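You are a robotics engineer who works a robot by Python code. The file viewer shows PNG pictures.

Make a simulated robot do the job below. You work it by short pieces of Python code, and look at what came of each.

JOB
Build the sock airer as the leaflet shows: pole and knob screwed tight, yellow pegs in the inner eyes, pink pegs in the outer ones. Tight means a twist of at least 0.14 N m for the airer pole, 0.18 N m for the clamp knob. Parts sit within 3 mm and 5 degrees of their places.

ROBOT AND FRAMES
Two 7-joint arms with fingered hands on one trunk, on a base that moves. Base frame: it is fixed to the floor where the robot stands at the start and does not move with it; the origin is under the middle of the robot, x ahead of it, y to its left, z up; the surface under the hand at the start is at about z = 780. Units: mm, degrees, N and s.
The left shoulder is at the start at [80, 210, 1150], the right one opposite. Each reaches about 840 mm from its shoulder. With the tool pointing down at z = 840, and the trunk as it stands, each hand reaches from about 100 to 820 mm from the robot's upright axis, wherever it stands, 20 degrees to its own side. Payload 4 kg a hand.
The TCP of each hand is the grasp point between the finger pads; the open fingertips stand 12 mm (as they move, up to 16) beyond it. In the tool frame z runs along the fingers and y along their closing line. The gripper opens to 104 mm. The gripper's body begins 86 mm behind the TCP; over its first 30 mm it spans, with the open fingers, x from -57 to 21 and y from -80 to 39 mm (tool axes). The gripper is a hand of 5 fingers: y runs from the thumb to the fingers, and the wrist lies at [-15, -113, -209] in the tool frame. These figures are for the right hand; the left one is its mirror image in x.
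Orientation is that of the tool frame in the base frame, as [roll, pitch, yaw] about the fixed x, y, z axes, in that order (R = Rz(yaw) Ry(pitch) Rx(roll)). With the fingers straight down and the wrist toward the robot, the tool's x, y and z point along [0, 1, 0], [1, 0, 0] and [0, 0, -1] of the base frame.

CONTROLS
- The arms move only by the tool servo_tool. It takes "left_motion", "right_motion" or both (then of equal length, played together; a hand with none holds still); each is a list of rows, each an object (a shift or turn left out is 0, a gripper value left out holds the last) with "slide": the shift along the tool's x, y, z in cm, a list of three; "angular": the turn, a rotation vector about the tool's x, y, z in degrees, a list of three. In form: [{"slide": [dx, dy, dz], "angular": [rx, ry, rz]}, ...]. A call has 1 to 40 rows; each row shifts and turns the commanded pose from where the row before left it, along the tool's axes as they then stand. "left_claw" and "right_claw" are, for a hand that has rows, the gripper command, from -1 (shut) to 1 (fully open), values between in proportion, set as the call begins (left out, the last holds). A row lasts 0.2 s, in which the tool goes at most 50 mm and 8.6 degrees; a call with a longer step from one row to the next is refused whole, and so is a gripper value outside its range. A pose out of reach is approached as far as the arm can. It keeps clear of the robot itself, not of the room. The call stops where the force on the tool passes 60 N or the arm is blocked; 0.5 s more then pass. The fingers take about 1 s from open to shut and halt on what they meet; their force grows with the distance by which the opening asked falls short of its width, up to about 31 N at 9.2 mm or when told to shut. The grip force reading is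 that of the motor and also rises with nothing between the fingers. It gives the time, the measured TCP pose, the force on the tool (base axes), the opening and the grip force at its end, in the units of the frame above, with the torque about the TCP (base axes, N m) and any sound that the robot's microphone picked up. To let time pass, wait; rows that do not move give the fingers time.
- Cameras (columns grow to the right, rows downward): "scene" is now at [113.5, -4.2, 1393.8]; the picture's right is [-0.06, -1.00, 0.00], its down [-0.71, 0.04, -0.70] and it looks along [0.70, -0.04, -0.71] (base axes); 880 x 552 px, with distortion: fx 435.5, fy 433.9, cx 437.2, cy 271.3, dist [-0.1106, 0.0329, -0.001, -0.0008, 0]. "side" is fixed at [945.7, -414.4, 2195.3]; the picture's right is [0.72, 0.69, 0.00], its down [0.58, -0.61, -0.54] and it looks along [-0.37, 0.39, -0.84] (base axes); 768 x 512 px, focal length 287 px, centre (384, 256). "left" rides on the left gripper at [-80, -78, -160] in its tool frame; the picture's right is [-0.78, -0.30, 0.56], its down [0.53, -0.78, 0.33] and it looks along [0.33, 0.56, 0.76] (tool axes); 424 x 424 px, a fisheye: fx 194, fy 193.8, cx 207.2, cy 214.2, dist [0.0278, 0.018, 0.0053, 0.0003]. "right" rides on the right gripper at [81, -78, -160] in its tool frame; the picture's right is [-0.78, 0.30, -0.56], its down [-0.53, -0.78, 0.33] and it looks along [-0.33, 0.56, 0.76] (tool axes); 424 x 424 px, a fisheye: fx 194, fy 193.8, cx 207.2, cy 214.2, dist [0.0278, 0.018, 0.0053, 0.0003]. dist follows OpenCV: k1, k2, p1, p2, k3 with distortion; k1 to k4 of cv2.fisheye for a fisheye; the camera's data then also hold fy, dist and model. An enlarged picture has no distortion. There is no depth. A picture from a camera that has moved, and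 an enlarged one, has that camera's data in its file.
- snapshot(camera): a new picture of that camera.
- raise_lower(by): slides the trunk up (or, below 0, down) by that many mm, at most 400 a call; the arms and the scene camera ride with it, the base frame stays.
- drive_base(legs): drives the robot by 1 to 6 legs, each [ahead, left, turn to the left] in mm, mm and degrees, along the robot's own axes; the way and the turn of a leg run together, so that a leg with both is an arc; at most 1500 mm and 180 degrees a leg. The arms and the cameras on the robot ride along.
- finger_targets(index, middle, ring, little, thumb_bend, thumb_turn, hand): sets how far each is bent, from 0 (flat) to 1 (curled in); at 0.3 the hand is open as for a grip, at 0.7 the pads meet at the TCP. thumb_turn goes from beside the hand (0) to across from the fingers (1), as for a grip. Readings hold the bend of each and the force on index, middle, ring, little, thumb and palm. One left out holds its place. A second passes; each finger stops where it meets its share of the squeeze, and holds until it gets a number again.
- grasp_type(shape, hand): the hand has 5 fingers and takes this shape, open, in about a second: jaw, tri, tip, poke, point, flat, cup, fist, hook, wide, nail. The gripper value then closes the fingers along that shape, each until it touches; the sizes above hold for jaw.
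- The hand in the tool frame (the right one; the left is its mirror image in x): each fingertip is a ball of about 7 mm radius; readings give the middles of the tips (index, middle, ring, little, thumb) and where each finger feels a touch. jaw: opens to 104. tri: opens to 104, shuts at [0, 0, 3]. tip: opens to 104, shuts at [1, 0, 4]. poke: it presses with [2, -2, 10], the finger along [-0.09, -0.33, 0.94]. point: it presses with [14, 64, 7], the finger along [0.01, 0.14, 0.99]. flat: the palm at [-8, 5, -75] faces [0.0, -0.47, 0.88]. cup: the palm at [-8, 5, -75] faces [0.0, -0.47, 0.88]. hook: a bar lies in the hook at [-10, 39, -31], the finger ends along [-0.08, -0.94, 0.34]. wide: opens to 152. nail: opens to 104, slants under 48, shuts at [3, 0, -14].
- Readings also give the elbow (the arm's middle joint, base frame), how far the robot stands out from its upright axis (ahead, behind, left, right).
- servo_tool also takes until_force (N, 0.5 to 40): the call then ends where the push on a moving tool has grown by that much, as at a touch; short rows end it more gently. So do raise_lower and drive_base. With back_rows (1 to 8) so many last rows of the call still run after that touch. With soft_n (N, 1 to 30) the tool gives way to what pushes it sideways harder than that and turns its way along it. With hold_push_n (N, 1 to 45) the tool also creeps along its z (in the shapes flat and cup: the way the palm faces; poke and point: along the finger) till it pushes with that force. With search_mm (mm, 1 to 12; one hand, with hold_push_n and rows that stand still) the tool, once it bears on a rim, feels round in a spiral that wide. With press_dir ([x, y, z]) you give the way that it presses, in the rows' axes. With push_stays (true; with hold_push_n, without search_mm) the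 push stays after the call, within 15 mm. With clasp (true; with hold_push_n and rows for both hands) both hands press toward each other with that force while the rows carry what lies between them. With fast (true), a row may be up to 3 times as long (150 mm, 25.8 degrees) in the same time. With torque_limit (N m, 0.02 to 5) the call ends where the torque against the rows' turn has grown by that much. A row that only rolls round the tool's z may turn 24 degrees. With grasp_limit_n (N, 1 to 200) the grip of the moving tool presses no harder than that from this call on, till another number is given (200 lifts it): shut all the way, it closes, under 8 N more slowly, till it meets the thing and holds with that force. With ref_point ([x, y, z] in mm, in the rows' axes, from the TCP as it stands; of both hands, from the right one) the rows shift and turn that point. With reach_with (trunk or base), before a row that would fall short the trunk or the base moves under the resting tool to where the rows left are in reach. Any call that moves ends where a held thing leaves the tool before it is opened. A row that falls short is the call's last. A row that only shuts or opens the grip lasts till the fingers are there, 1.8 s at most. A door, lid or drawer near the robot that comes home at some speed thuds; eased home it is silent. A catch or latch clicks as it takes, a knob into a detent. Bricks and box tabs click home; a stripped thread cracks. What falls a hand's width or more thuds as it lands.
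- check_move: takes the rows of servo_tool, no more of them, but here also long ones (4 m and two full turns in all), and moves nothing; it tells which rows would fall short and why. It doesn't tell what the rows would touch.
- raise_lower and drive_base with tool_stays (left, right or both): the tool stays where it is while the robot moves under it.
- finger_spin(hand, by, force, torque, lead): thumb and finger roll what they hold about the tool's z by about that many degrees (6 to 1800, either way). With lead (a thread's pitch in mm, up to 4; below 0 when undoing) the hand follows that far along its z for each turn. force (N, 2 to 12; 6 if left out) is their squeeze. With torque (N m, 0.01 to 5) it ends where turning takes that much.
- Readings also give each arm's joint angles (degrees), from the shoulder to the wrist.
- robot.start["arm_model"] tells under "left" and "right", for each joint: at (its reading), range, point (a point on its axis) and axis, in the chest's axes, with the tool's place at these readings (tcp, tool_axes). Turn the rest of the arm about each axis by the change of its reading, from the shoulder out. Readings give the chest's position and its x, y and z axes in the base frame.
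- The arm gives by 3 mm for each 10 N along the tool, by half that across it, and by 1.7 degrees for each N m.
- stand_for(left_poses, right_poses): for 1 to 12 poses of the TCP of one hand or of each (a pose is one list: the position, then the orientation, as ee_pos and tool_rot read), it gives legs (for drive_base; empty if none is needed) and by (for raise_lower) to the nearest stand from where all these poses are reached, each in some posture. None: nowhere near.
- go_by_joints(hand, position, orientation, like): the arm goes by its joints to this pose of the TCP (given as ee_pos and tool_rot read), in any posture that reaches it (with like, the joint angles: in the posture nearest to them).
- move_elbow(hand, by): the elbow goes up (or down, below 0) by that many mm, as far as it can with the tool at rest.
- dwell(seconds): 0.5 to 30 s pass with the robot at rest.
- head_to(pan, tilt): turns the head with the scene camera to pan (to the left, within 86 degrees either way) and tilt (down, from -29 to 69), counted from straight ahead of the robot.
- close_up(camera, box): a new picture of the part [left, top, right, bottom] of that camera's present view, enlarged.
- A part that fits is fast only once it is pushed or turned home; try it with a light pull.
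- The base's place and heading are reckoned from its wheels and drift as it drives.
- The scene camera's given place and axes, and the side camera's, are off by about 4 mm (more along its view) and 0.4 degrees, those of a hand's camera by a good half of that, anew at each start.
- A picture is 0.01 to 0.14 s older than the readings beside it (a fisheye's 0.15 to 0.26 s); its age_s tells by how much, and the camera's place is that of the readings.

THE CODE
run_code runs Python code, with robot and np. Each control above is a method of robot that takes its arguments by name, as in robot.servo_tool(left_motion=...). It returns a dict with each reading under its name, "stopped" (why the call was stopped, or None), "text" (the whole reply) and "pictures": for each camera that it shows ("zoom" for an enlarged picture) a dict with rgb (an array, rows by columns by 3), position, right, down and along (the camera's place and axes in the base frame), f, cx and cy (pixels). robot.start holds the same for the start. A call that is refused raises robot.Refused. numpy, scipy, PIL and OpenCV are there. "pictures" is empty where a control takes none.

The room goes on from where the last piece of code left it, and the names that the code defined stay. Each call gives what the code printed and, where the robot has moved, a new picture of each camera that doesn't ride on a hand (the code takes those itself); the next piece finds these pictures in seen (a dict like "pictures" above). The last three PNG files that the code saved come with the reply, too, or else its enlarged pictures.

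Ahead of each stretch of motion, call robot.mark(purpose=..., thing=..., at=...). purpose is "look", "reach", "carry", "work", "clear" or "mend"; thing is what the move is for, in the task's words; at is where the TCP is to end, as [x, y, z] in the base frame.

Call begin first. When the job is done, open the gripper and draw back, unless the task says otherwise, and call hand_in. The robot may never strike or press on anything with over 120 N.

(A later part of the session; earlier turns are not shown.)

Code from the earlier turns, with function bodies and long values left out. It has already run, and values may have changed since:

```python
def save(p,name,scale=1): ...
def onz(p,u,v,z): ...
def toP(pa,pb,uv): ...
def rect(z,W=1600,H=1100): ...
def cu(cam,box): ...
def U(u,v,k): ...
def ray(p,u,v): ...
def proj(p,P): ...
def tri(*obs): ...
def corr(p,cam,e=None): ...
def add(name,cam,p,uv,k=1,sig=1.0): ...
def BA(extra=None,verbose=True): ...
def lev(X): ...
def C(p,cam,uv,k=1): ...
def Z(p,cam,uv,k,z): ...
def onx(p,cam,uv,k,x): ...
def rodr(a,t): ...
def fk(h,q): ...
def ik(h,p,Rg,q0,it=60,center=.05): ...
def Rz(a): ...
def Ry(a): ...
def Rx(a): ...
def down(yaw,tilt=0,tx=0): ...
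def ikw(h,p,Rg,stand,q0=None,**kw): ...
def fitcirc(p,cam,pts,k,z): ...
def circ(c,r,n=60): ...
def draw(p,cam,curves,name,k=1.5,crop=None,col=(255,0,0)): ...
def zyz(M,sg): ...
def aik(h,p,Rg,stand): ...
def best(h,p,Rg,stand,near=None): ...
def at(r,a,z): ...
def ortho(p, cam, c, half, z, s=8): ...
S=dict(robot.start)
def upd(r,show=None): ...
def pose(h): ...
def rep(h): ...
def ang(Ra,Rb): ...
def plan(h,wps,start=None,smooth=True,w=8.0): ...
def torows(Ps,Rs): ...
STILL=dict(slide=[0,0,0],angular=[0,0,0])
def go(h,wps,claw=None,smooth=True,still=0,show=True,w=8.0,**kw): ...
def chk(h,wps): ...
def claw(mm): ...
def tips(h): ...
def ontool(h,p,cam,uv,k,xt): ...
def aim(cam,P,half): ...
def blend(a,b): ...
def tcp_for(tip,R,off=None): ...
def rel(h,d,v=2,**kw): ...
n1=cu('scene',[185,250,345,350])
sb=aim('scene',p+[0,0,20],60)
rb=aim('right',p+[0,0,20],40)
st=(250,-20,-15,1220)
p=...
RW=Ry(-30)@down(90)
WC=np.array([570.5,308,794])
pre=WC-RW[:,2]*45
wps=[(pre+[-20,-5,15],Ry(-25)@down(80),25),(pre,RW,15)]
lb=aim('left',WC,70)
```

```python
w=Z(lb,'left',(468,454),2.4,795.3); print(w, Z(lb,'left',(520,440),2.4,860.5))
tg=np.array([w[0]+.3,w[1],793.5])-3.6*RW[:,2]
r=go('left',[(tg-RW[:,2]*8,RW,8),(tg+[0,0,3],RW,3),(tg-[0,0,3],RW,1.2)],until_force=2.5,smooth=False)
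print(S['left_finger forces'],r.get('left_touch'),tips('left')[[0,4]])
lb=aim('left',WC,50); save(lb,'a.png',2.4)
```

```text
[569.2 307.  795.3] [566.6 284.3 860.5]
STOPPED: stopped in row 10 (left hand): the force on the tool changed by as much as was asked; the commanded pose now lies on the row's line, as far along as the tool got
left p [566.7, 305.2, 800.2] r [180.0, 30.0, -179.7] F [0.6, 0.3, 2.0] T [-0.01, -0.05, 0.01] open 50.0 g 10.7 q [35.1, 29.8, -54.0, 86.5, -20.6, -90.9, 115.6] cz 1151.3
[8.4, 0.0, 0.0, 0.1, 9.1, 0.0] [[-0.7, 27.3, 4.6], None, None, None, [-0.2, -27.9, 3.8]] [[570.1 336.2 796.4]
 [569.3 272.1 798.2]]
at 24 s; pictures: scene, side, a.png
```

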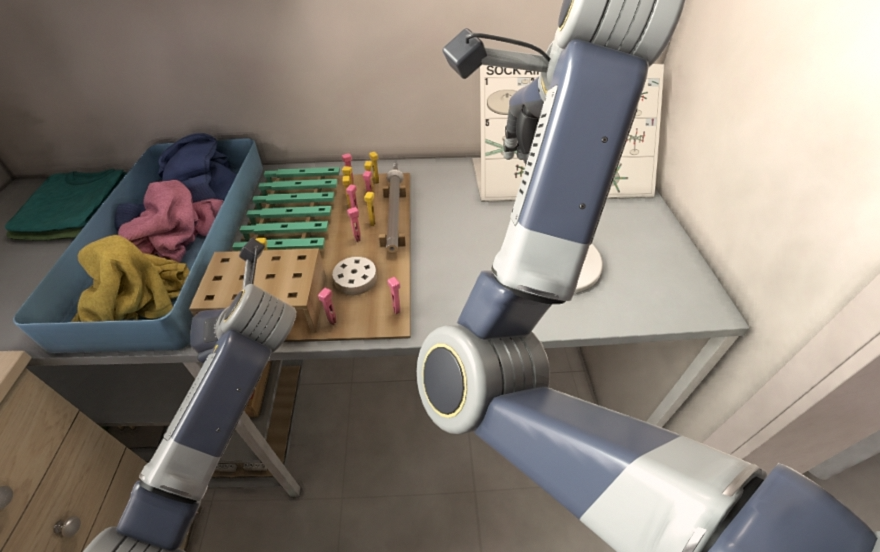

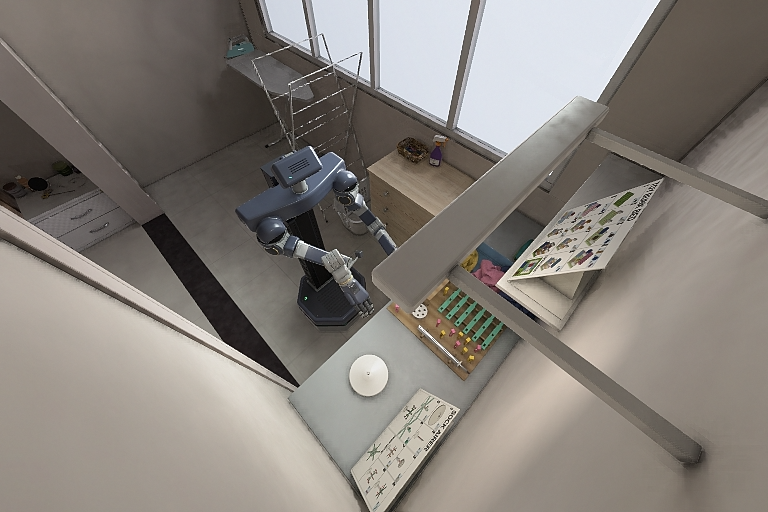

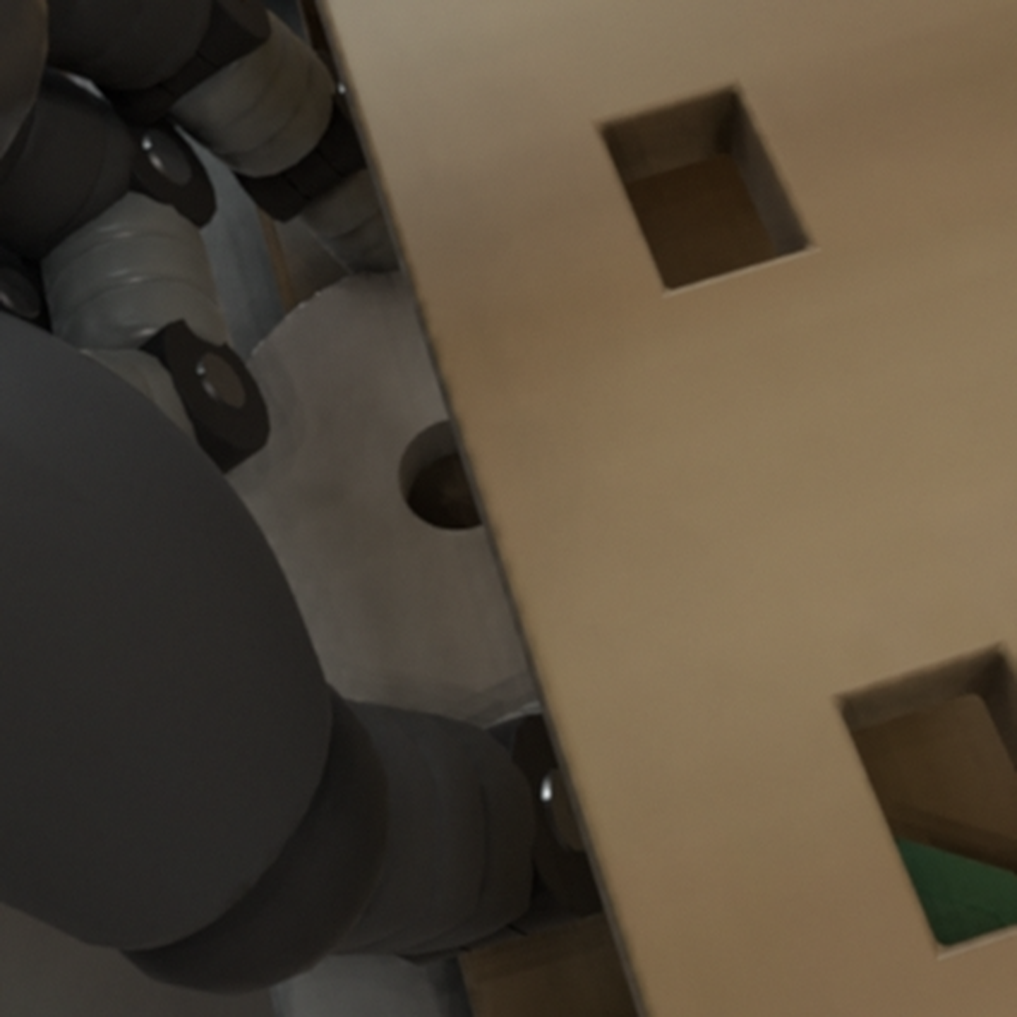

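```python
print(r['text'])
```

```text
t: 24.4
left_ee_pos: [566.7, 305.2, 800.2]
left_tool_rot: [180.0, 30.0, -179.7]
left_contact_force: [0.6, 0.3, 2.0]
left_wrist_torque: [-0.01, -0.05, 0.01]
left_opening: 50.0
left_grasp_force: 10.7
left_shape: tip
left_bend: [0.51, 0.96, 0.98, 0.99, 0.49, 1.0]
left_finger forces: [8.4, 0.0, 0.0, 0.1, 9.1, 0.0]
left_fingertips: [[-1.2, 31.0, 5.1], [9.4, -4.1, -51.6], [24.7, -6.9, -59.6], [35.3, -8.0, -65.6], [-1.1, -33.1, 2.9]]
left_touch: [[-0.7, 27.3, 4.6], -, -, -, [-0.2, -27.9, 3.8]]
left_joint angles: [35.1, 29.8, -54.0, 86.5, -20.6, -90.9, 115.6]
left_elbow: [185.4, 301.7, 881.7]
right_ee_pos: [543.6, -132.0, 1098.8]
right_tool_rot: [-179.9, 0.0, 90.0]
right_contact_force: [-0.2, -0.5, 0.2]
right_wrist_torque: [-0.01, -0.02, -0.03]
right_opening: 104.0
right_grasp_force: 0.0
right_shape: jaw
right_bend: [0.3, 0.3, 0.3, 0.3, 0.3, 0.97]
right_finger forces: [0.1, 0.1, 0.0, 0.0, 0.1, 0.0]
right_fingertips: [[6.0, 57.8, 2.7], [-10.1, 58.4, 3.9], [-27.4, 58.9, -0.7], [-43.3, 56.8, -19.6], [-0.4, -59.3, 1.4]]
right_joint angles: [-31.3, 72.7, 27.2, 92.0, -38.0, -115.2, -17.4]
right_elbow: [315.7, -56.6, 1042.9]
left joints allow a turn about the tool's z of: [360.0, -150.0]
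trunk travel left (down, up): [-525.0, 315.0]
robot x, y, heading: [-2.2, -0.8, -0.3]
stands out: [620.0, 270.0, 371.0, 299.0]
chest position: [2.0, 0.4, 1151.3]
chest axes: [[1.0, -0.0001, -0.0013], [0.0001, 1.0, -0.0002], [0.0013, 0.0002, 1.0]]
head pan, tilt: [-3.4, 45.5]
stopped in row 10 (left hand): the force on the tool changed by as much as was asked; the commanded pose now lies on the row's line, as far along as the tool got
at 24 s; pictures: none, as the robot has not moved
```

```python
robot.mark(purpose='carry',thing='clamp washer',at=[655,315,874])
r=upd(robot.servo_tool(left_motion=[STILL],left_claw=-1,grasp_limit_n=12)); rep('left')
r=rel('left',-RW[:,2]*14,4)
print(S['left_finger forces'],r.get('left_touch'),S['left_fingertips'])
lb=aim('left',pose('left')[0],50); save(lb,'a.png',2.4)
rb=aim('right',pose('left')[0],20); save(rb,'b.png',2)
```

```text
left p [566.5, 305.4, 800.3] r [179.9, 30.0, -179.8] F [1.3, -0.5, 3.2] T [0.05, -0.01, -0.01] open 47.2 g 12.2 q [35.1, 29.8, -54.0, 86.5, -20.7, -91.0, 115.6] cz 1151.3
left p [559.6, 304.9, 812.4] r [180.0, 30.0, -179.7] F [-0.3, -0.4, -1.4] T [0.0, -0.02, -0.01] open 46.8 g 12.1 q [35.7, 29.4, -53.8, 89.5, -20.8, -93.1, 114.1] cz 1151.3
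[12.6, 0.2, 0.1, 0.0, 12.6, 0.1] [[0.1, 25.8, 3.5], None, None, None, [-0.5, -27.6, 3.2]] [[1.0, 30.6, 3.3], [9.5, -2.4, -58.2], [24.8, -4.4, -65.8], [37.1, -5.7, -70.1], [-1.1, -33.1, 2.9]]
at 26 s; pictures: scene, side, a.png, b.png
```

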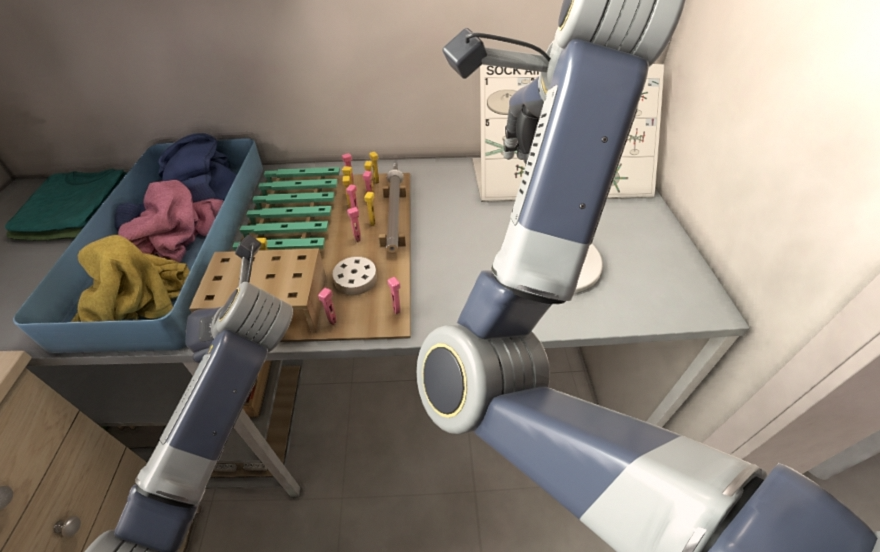

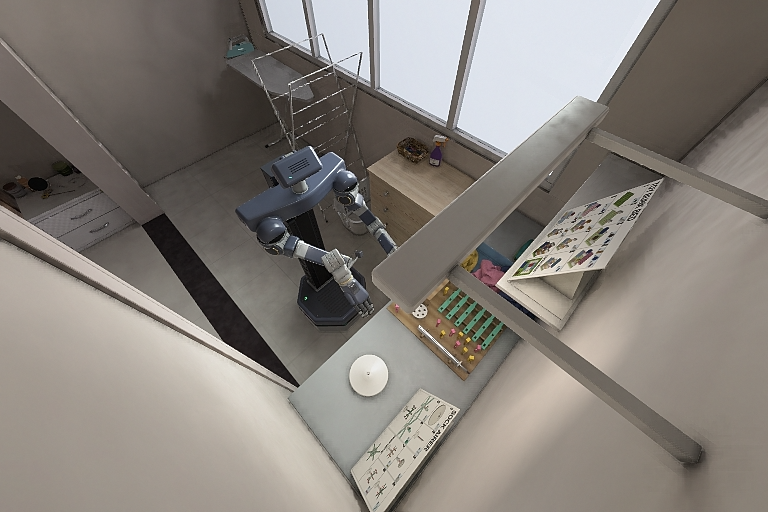

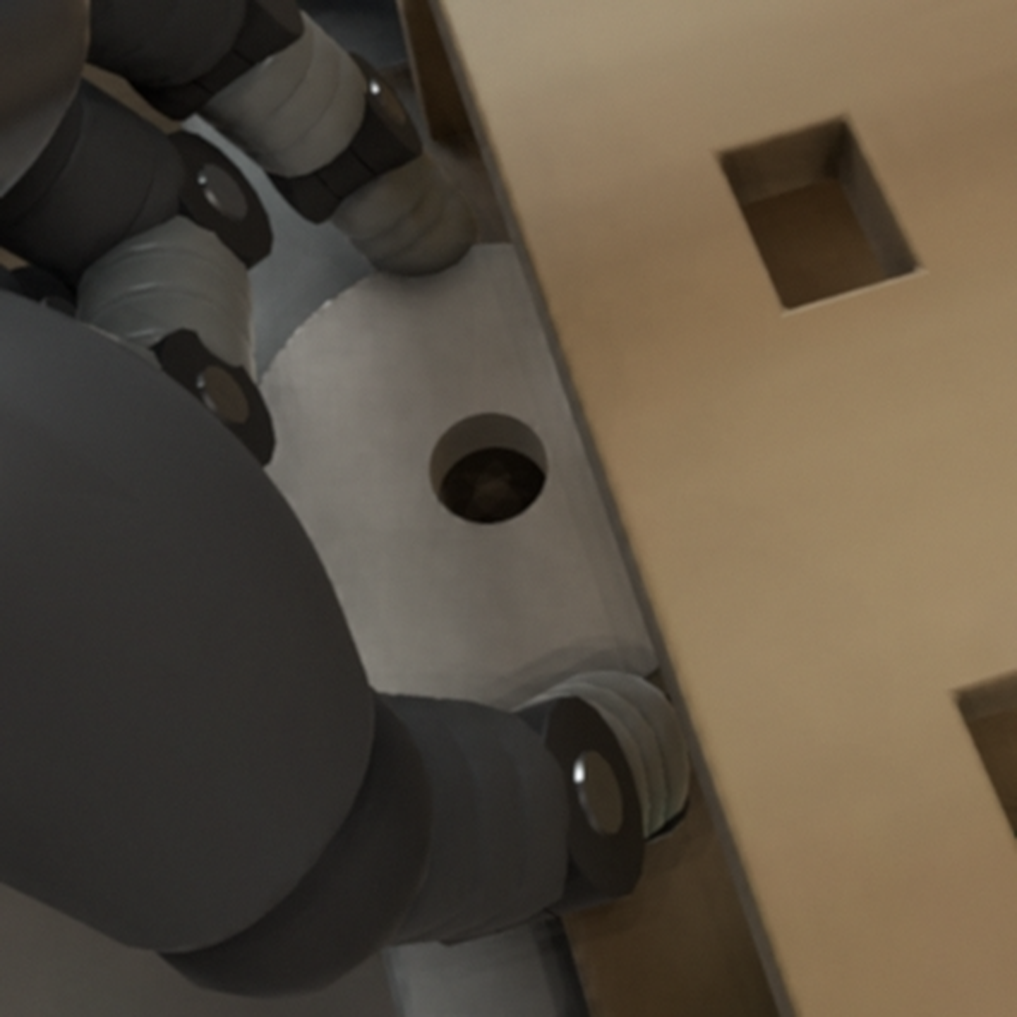

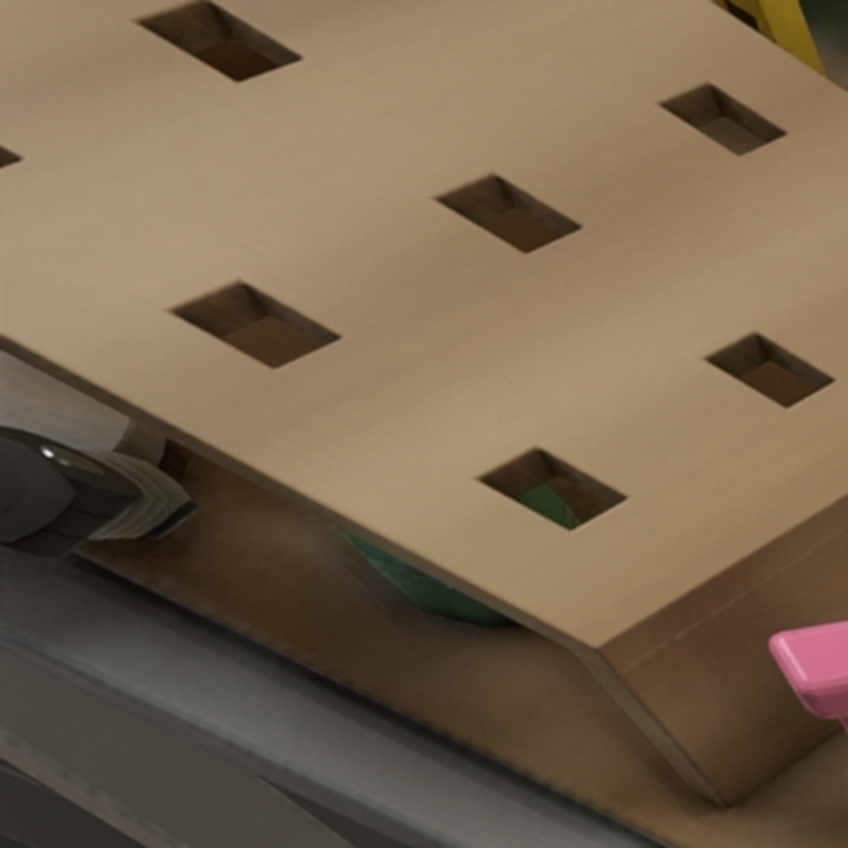

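```python
wps=[((533,305,832),RW,14),((530,306,886),RW,22),((645,314,888),RW,30),((654,315,879),RW,8)]
chk('left',wps)
r=go('left',wps,claw=-1)
r=go('left',[((654,315,871),RW,1.5)],claw=-1,until_force=2.5,smooth=False)
print(S['left_finger forces'],r.get('left_touch'))
lb=aim('left',pose('left')[0],60); save(lb,'a.png',2)
```

```text
14 every row is in reach
left fingertips at the last pose, as now bent (base frame): [[656.0, 346.0, 874.0], [618.0, 314.0, 924.0], [600.0, 312.0, 923.0], [587.0, 310.0, 920.0], [657.0, 283.0, 876.0]]
left p [654.6, 315.4, 878.3] r [180.0, 30.0, 179.8] F [0.0, -0.6, -0.3] T [0.03, 0.0, -0.01] open 46.8 g 12.5 q [23.6, 49.8, -44.7, 70.8, -10.5, -92.8, 112.2] cz 1151.6
STOPPED: stopped in row 5 (left hand): the force on the tool changed by as much as was asked; the commanded pose now lies on the row's line, as far along as the tool got
left p [654.1, 315.0, 875.2] r [179.9, 29.9, 179.7] F [0.5, 1.1, -0.5] T [0.0, 0.01, -0.03] open 46.8 g 12.2 q [23.7, 49.3, -44.7, 70.8, -10.8, -92.5, 112.3] cz 1151.6
[12.7, 0.1, 0.1, 0.1, 13.1, 0.0] [[-0.2, 25.8, 3.7], None, None, None, [-0.5, -28.1, 3.4]]
at 31 s; pictures: scene, side, a.png
```

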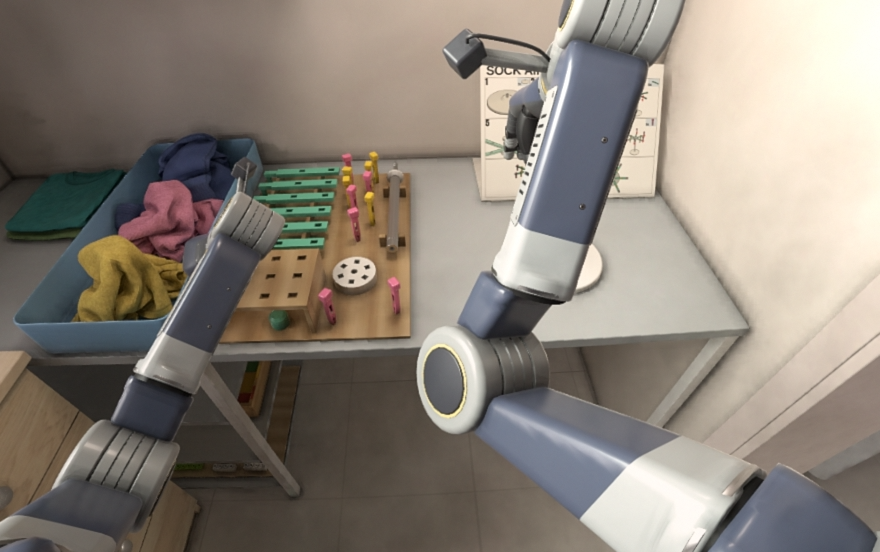

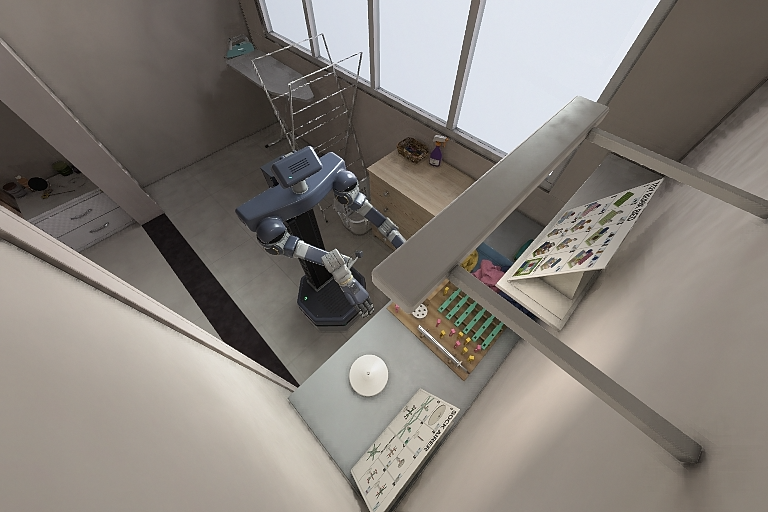

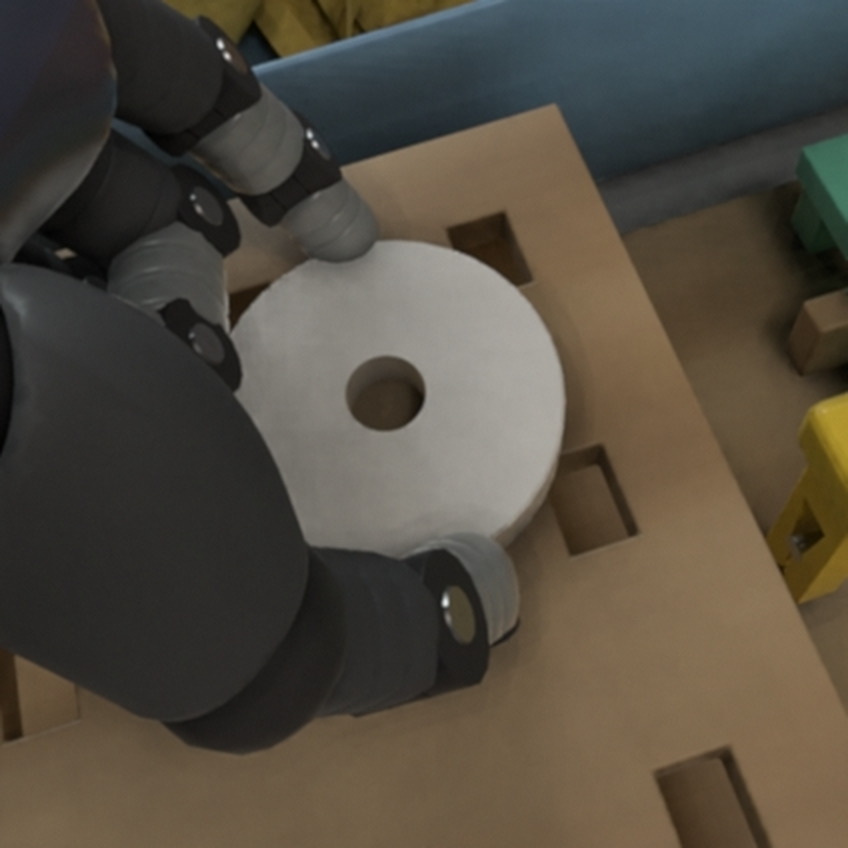

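```python
def grip(h,c,n=1,**kw):
    r=upd(robot.servo_tool(**{h+'_motion':[STILL]*n,h+'_claw':c},**kw)); rep(h); return r
robot.mark(purpose='clear',thing='clamp washer',at=[640,310,903])
grip('left',claw(68))
RK=Ry(-57)@down(90); KC=np.array([590.3,241.8,805.5])
r=go('left',[((645,314,900),RW,14)],claw=claw(68),smooth=False,show=False)
robot.mark(purpose='reach',thing='clamp knob',at=(KC-4*RK[:,2]).tolist())
wps=[((535,265,905),Ry(-48)@down(90),40),((515,244,860),RK,25),(KC-RK[:,2]*50,RK,15)]
r=go('left',wps,claw=claw(48)); print(S['left_fingertips'],tips('left'))
lb=aim('left',KC,60); save(lb,'a.png',2.4)
```

```text
left p [654.2, 315.0, 875.3] r [-180.0, 30.0, 179.8] F [-0.3, 0.6, 0.7] T [-0.02, 0.01, 0.0] open 69.2 g 0.1 q [23.7, 49.3, -44.7, 70.8, -10.9, -92.5, 112.4] cz 1151.6
left p [549.0, 242.8, 829.7] r [-180.0, 57.2, 180.0] F [-0.5, -0.2, 0.2] T [0.04, 0.01, -0.02] open 47.8 g 0.1 q [41.9, 9.9, -64.8, 96.8, -50.0, -74.0, 137.8] cz 1152.6
[[-0.1, 30.6, 4.0], [9.5, -4.1, -47.2], [25.0, -7.0, -56.9], [35.5, -8.5, -61.6], [0.0, -31.4, 3.1]] [[552.4 273.4 827.6]
 [504.2 238.7 847.3]
 [487.6 235.8 839.5]
 [478.  234.3 833.2]
 [551.6 211.4 828. ]]
at 36 s; pictures: scene, side, a.png
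```

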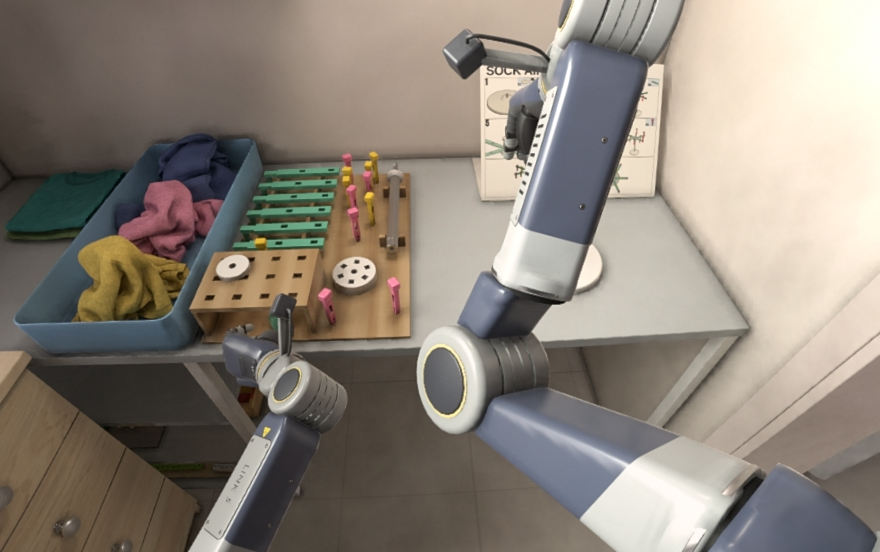

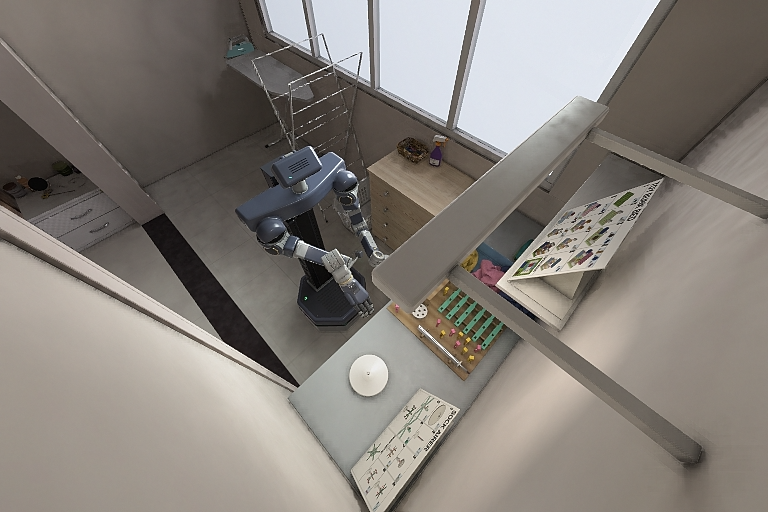

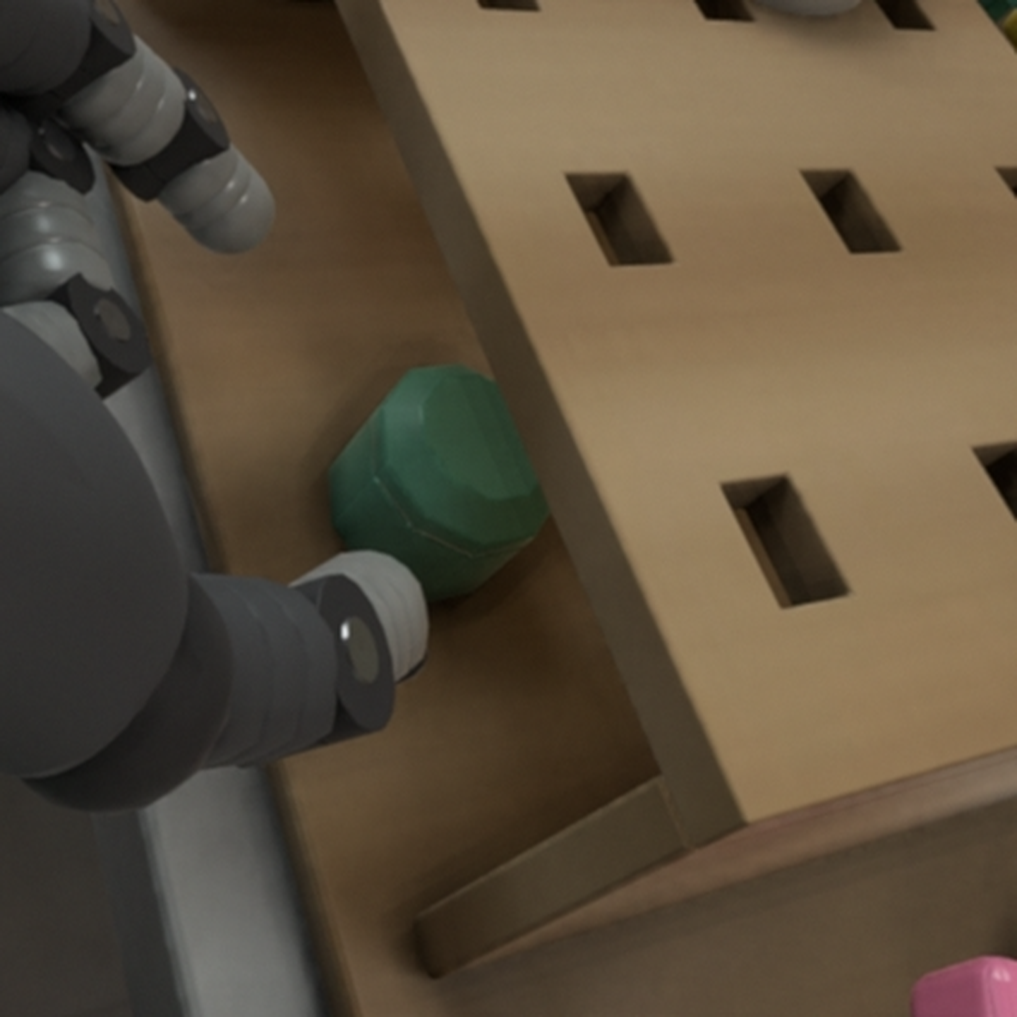

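```python
hs=[(619,219),(786,540),(850,210)]
for z in (859,861,863,865):
    P=[Z(lb,'left',c,2.4,z) for c in hs]; print(z,np.linalg.norm(P[0]-P[1]),np.linalg.norm(P[0]-P[2]),'corner',Z(lb,'left',(747,823),2.4,z),'knob',Z(lb,'left',(483,432),2.4,z-46.3))
print('leg',[onx(lb,'left',c,2.4,565) for c in [(747,823),(693,849),(437,975)]])
```

```text
859 47.44552408692877 45.349982913834424 corner [564.9 175.7 859. ] knob [588.7 242.  812.7]
861 46.70255671878418 44.63983041579991 corner [563.2 175.5 861. ] knob [587.2 241.1 814.7]
863 45.959589350639654 43.929677917765176 corner [561.5 175.3 863. ] knob [585.7 240.2 816.7]
865 45.21662198249509 43.219525419730665 corner [559.8 175.2 865. ] knob [584.1 239.3 818.7]
leg [array([565. , 175.7, 858.9]), array([565. , 175.7, 849.1]), array([565. , 175.8, 786. ])]
at 36 s; pictures: none, as the robot has not moved
```

```python
KC=np.array([586.5,240.5,806.]); tg=KC-3.7*RK[:,2]
r=go('left',[(tg-RK[:,2]*20+[0,0,0],RK,8),(tg,RK,5)],claw=claw(48),until_force=3.5)
print(S['left_finger forces'],r.get('left_touch'),tips('left')[[0,4]])
lb=aim('left',KC,50); save(lb,'a.png',2)
sb=aim('scene',KC,40); save(sb,'b.png',1)
```

```text
left p [581.8, 241.2, 808.7] r [-180.0, 57.2, 179.9] F [-0.2, 0.6, -0.5] T [-0.02, -0.02, -0.01] open 47.8 g 0.0 q [34.8, 17.9, -62.7, 87.1, -45.7, -74.6, 144.9] cz 1152.6
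[0.0, 0.1, 0.1, 0.0, 0.1, 0.0] None [[585.3 271.8 806.6]
 [584.4 209.8 807. ]]
at 38 s; pictures: scene, side, a.png, b.png
```

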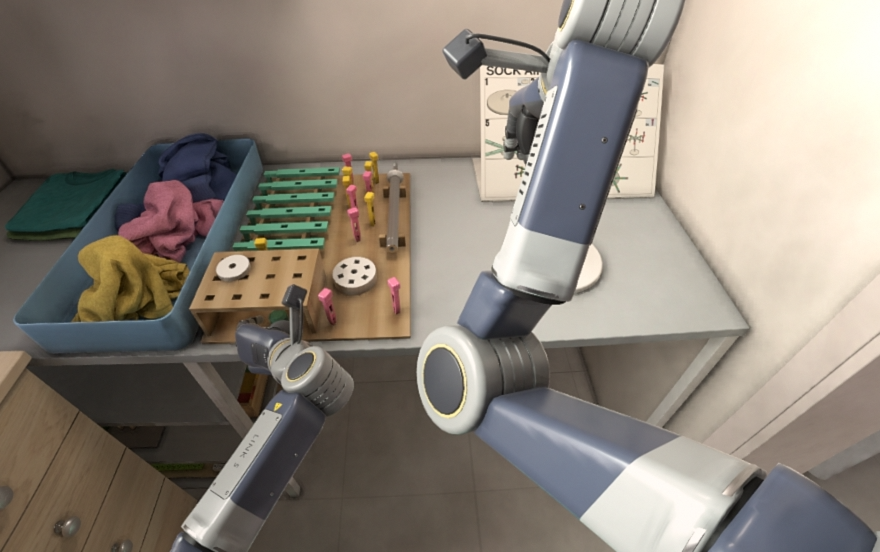

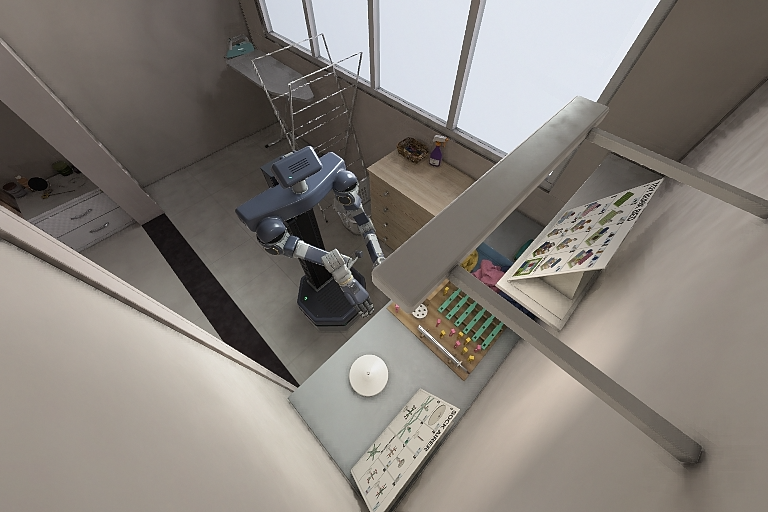

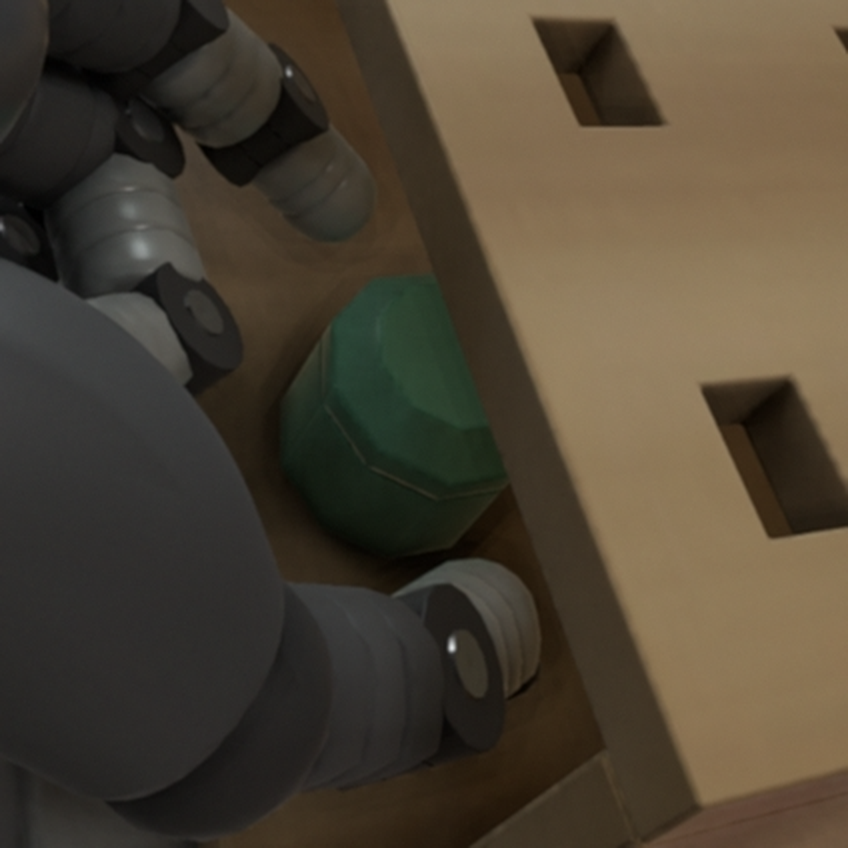

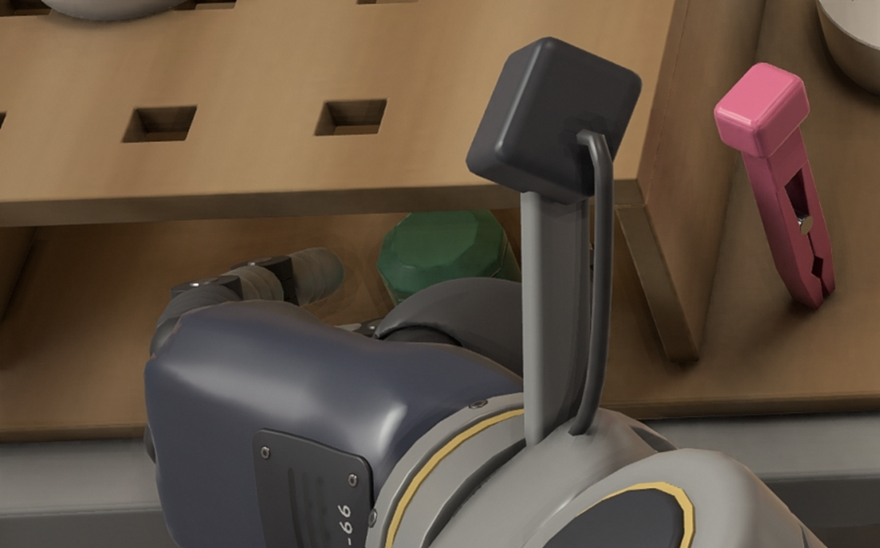

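```python
r=rel('left',(1.5,0,0),2,claw=-1,grasp_limit_n=10,still=6)
print(S['left_finger forces'],r.get('left_touch'),S['left_fingertips'])
robot.mark(purpose='carry',thing='clamp knob',at=[606,226,883])
r=rel('left',(-14,0,8),4,claw=-1)
print(S['left_finger forces'],r.get('left_touch'),S['left_fingertips'])
lb=aim('left',pose('left')[0],45); save(lb,'a.png',2)
```

```text
left p [584.5, 240.3, 809.9] r [-180.0, 57.2, 179.9] F [0.0, -0.4, 0.1] T [-0.03, -0.01, 0.01] open 27.0 g 10.4 q [34.4, 18.3, -62.5, 86.8, -45.3, -74.7, 144.9] cz 1152.6
[8.2, 0.0, 0.0, 0.0, 8.1, 0.2] [[-1.0, 15.2, 5.1], None, None, None, [-0.6, -15.1, 3.3]] [[-1.3, 20.1, 3.8], [8.1, -4.4, -53.1], [25.2, -7.3, -60.5], [34.6, -7.7, -67.3], [0.7, -20.9, 3.2]]
left p [570.8, 240.4, 817.8] r [179.7, 57.0, 179.7] F [0.2, -0.7, 0.0] T [-0.02, 0.03, -0.02] open 26.8 g 10.4 q [36.8, 15.1, -63.0, 90.9, -47.2, -74.7, 142.2] cz 1152.6
[8.6, 0.0, 0.0, 0.0, 8.6, 0.0] [[-0.1, 16.1, 5.8], None, None, None, [1.1, -16.3, 3.0]] [[0.0, 20.7, 4.1], [7.9, -2.3, -58.9], [25.1, -5.2, -63.9], [37.3, -6.0, -71.3], [0.7, -20.9, 3.2]]
at 41 s; pictures: scene, side, a.png
```

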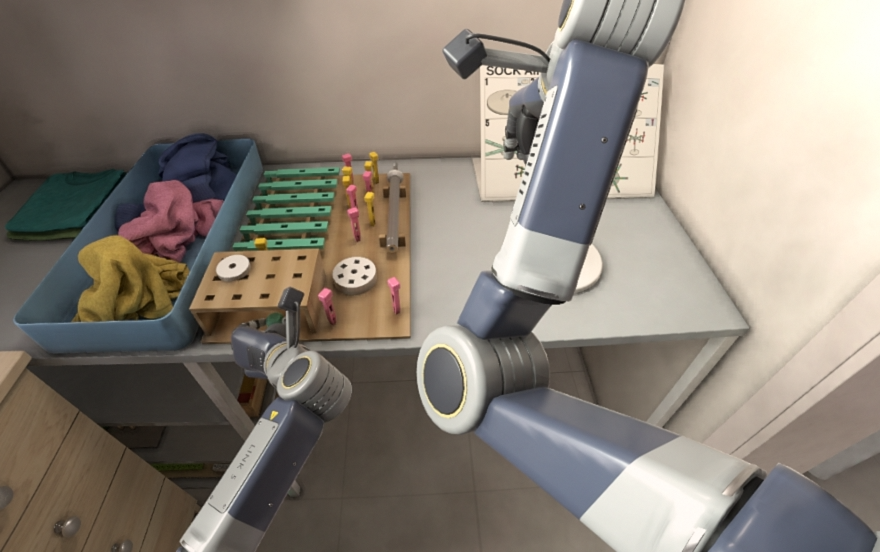

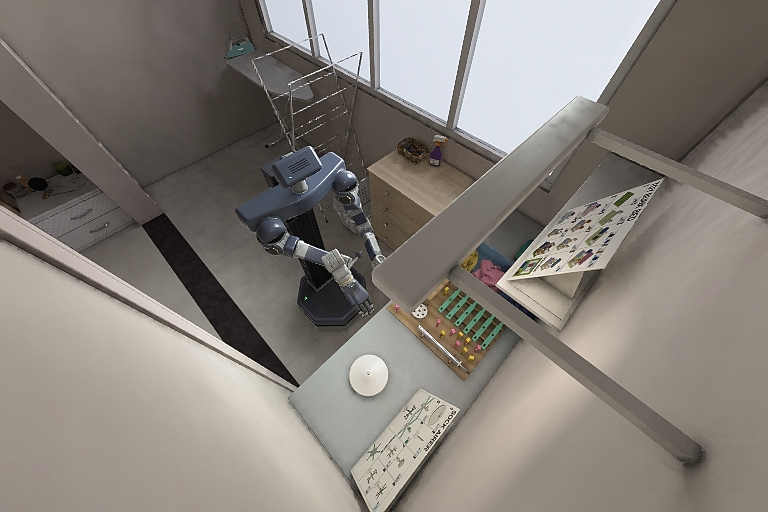

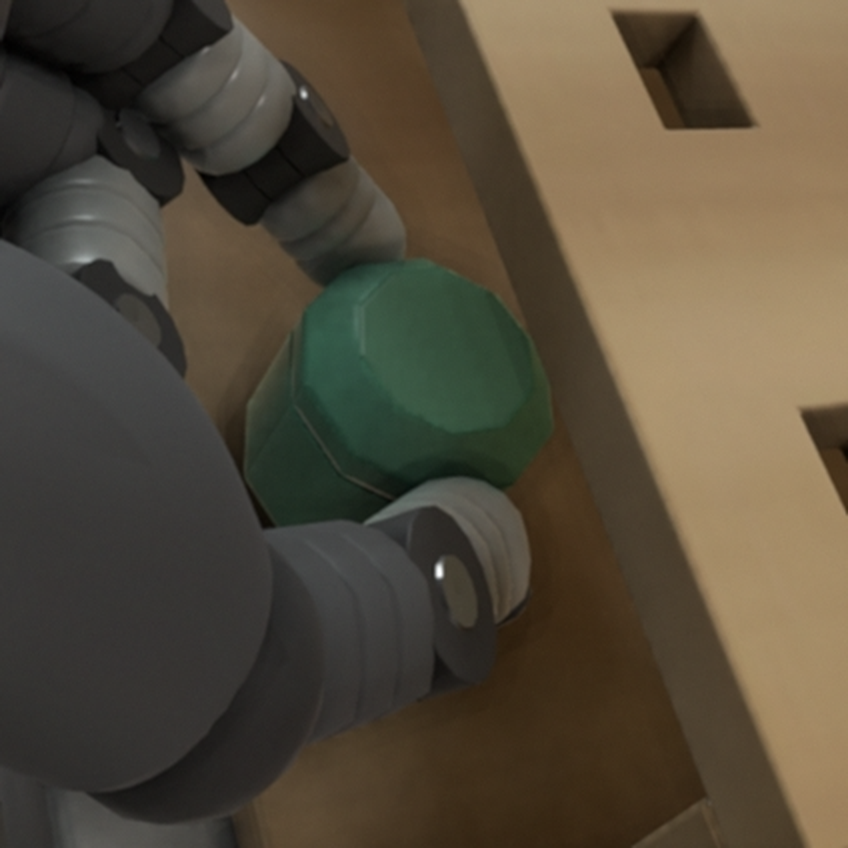

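```python
wps=[((538,238,838),RK,14),((534,232,895),RK,22),((596,227,897),RK,25),((606.5,226,887),RK,8)]
chk('left',wps)
r=go('left',wps,claw=-1)
r=go('left',[((606.5,226,878),RK,1.5)],claw=-1,until_force=2.5,smooth=False)
lb=aim('left',pose('left')[0],60); save(lb,'a.png',2)
```

```text
13 every row is in reach
left fingertips at the last pose, as now bent (base frame): [[610.0, 246.0, 884.0], [552.0, 224.0, 912.0], [538.0, 221.0, 901.0], [526.0, 220.0, 894.0], [609.0, 205.0, 885.0]]
left p [606.1, 225.1, 885.5] r [-179.8, 57.1, -179.9] F [-0.4, 0.8, 0.4] T [-0.02, 0.01, -0.05] open 27.9 g 9.3 q [26.4, 29.8, -58.8, 91.4, -35.9, -86.9, 139.1] cz 1152.2
STOPPED: stopped in row 4 (left hand): the force on the tool changed by as much as was asked; the commanded pose now lies on the row's line, as far along as the tool got
left p [605.2, 226.9, 883.3] r [-180.0, 57.1, 180.0] F [0.1, -0.2, 0.2] T [0.01, 0.0, -0.02] open 28.1 g 9.9 q [26.5, 29.6, -58.7, 91.3, -36.0, -86.5, 139.1] cz 1152.2
at 46 s; pictures: scene, side, a.png
```

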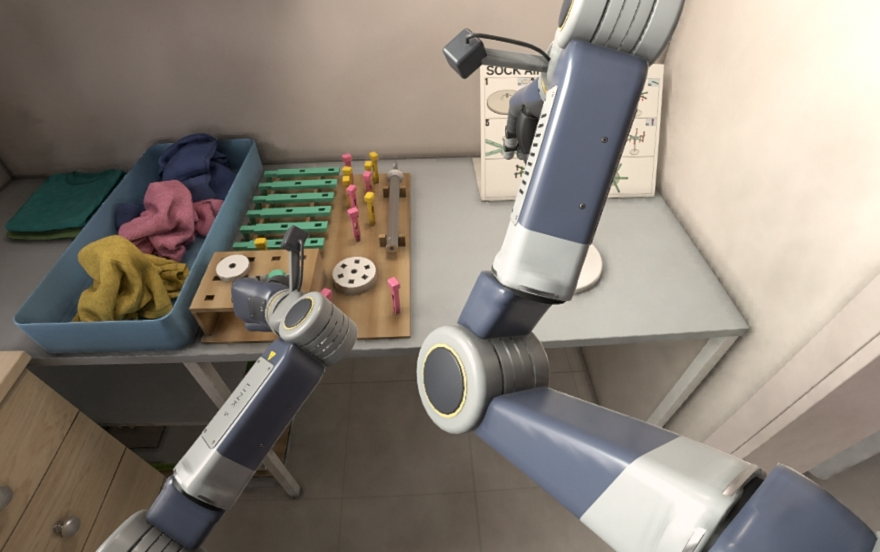

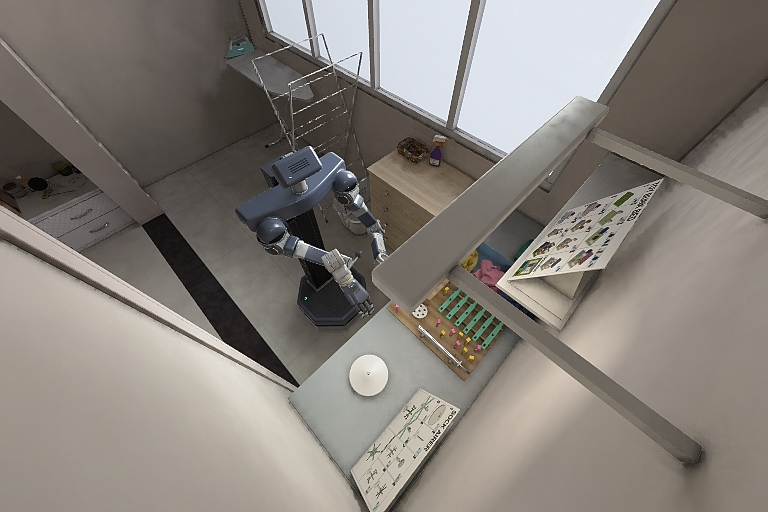

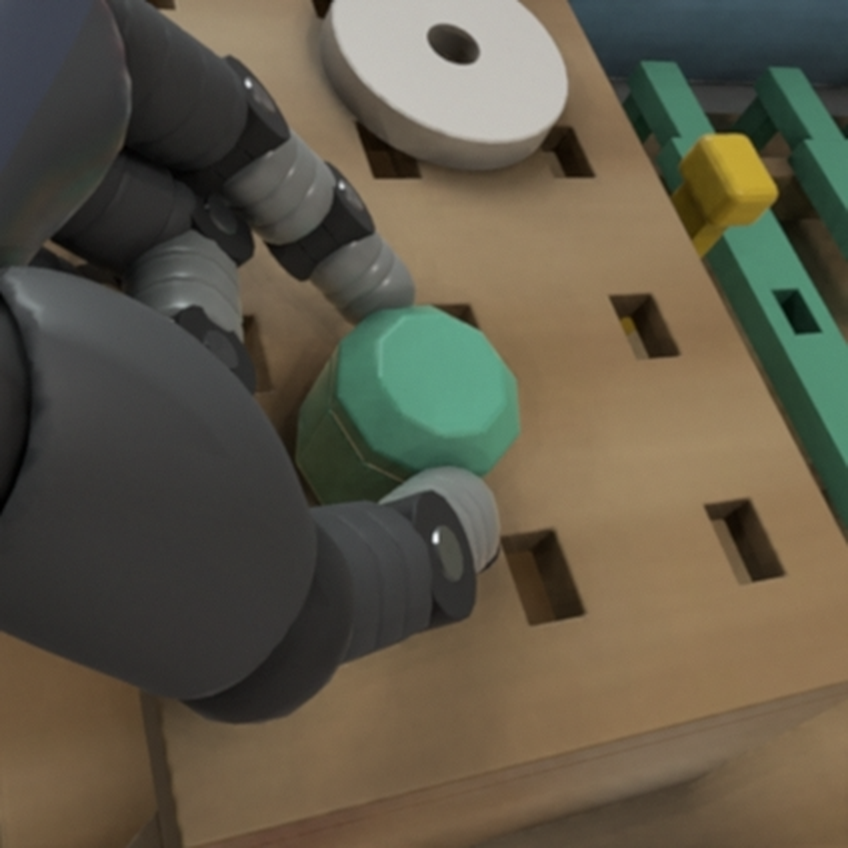

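```python
robot.mark(purpose='clear',thing='clamp knob',at=[600,228,980])
grip('left',claw(48))
wps=[((592,226,915),RK,14),((590,228,960),Ry(-25)@down(50),30),((600,228,985),down(-10),30),((600,228,980),down(-75),30)]
chk('left',wps)
r=go('left',wps,claw=claw(48))
sb=cu('scene',[180,140,430,350]); save(sb,'b.png',1)
```

```text
left p [605.3, 227.0, 883.2] r [-179.8, 57.1, -179.9] F [-0.8, 0.0, -0.6] T [0.01, 0.0, -0.04] open 47.9 g 0.0 q [26.5, 29.6, -58.7, 91.3, -36.0, -86.5, 139.1] cz 1152.2
30 every row is in reach
left fingertips at the last pose, as now bent (base frame): [[609.0, 197.0, 976.0], [608.0, 232.0, 1028.0], [624.0, 239.0, 1037.0], [635.0, 244.0, 1044.0], [593.0, 258.0, 977.0]]
left p [601.5, 226.3, 980.5] r [-179.9, 0.3, 15.1] F [0.3, -0.9, -0.3] T [-0.01, -0.01, 0.0] open 48.1 g 0.0 q [31.9, 75.4, -43.8, 51.4, 81.7, -97.6, -61.3] cz 1150.0
at 54 s; pictures: scene, side, b.png
```

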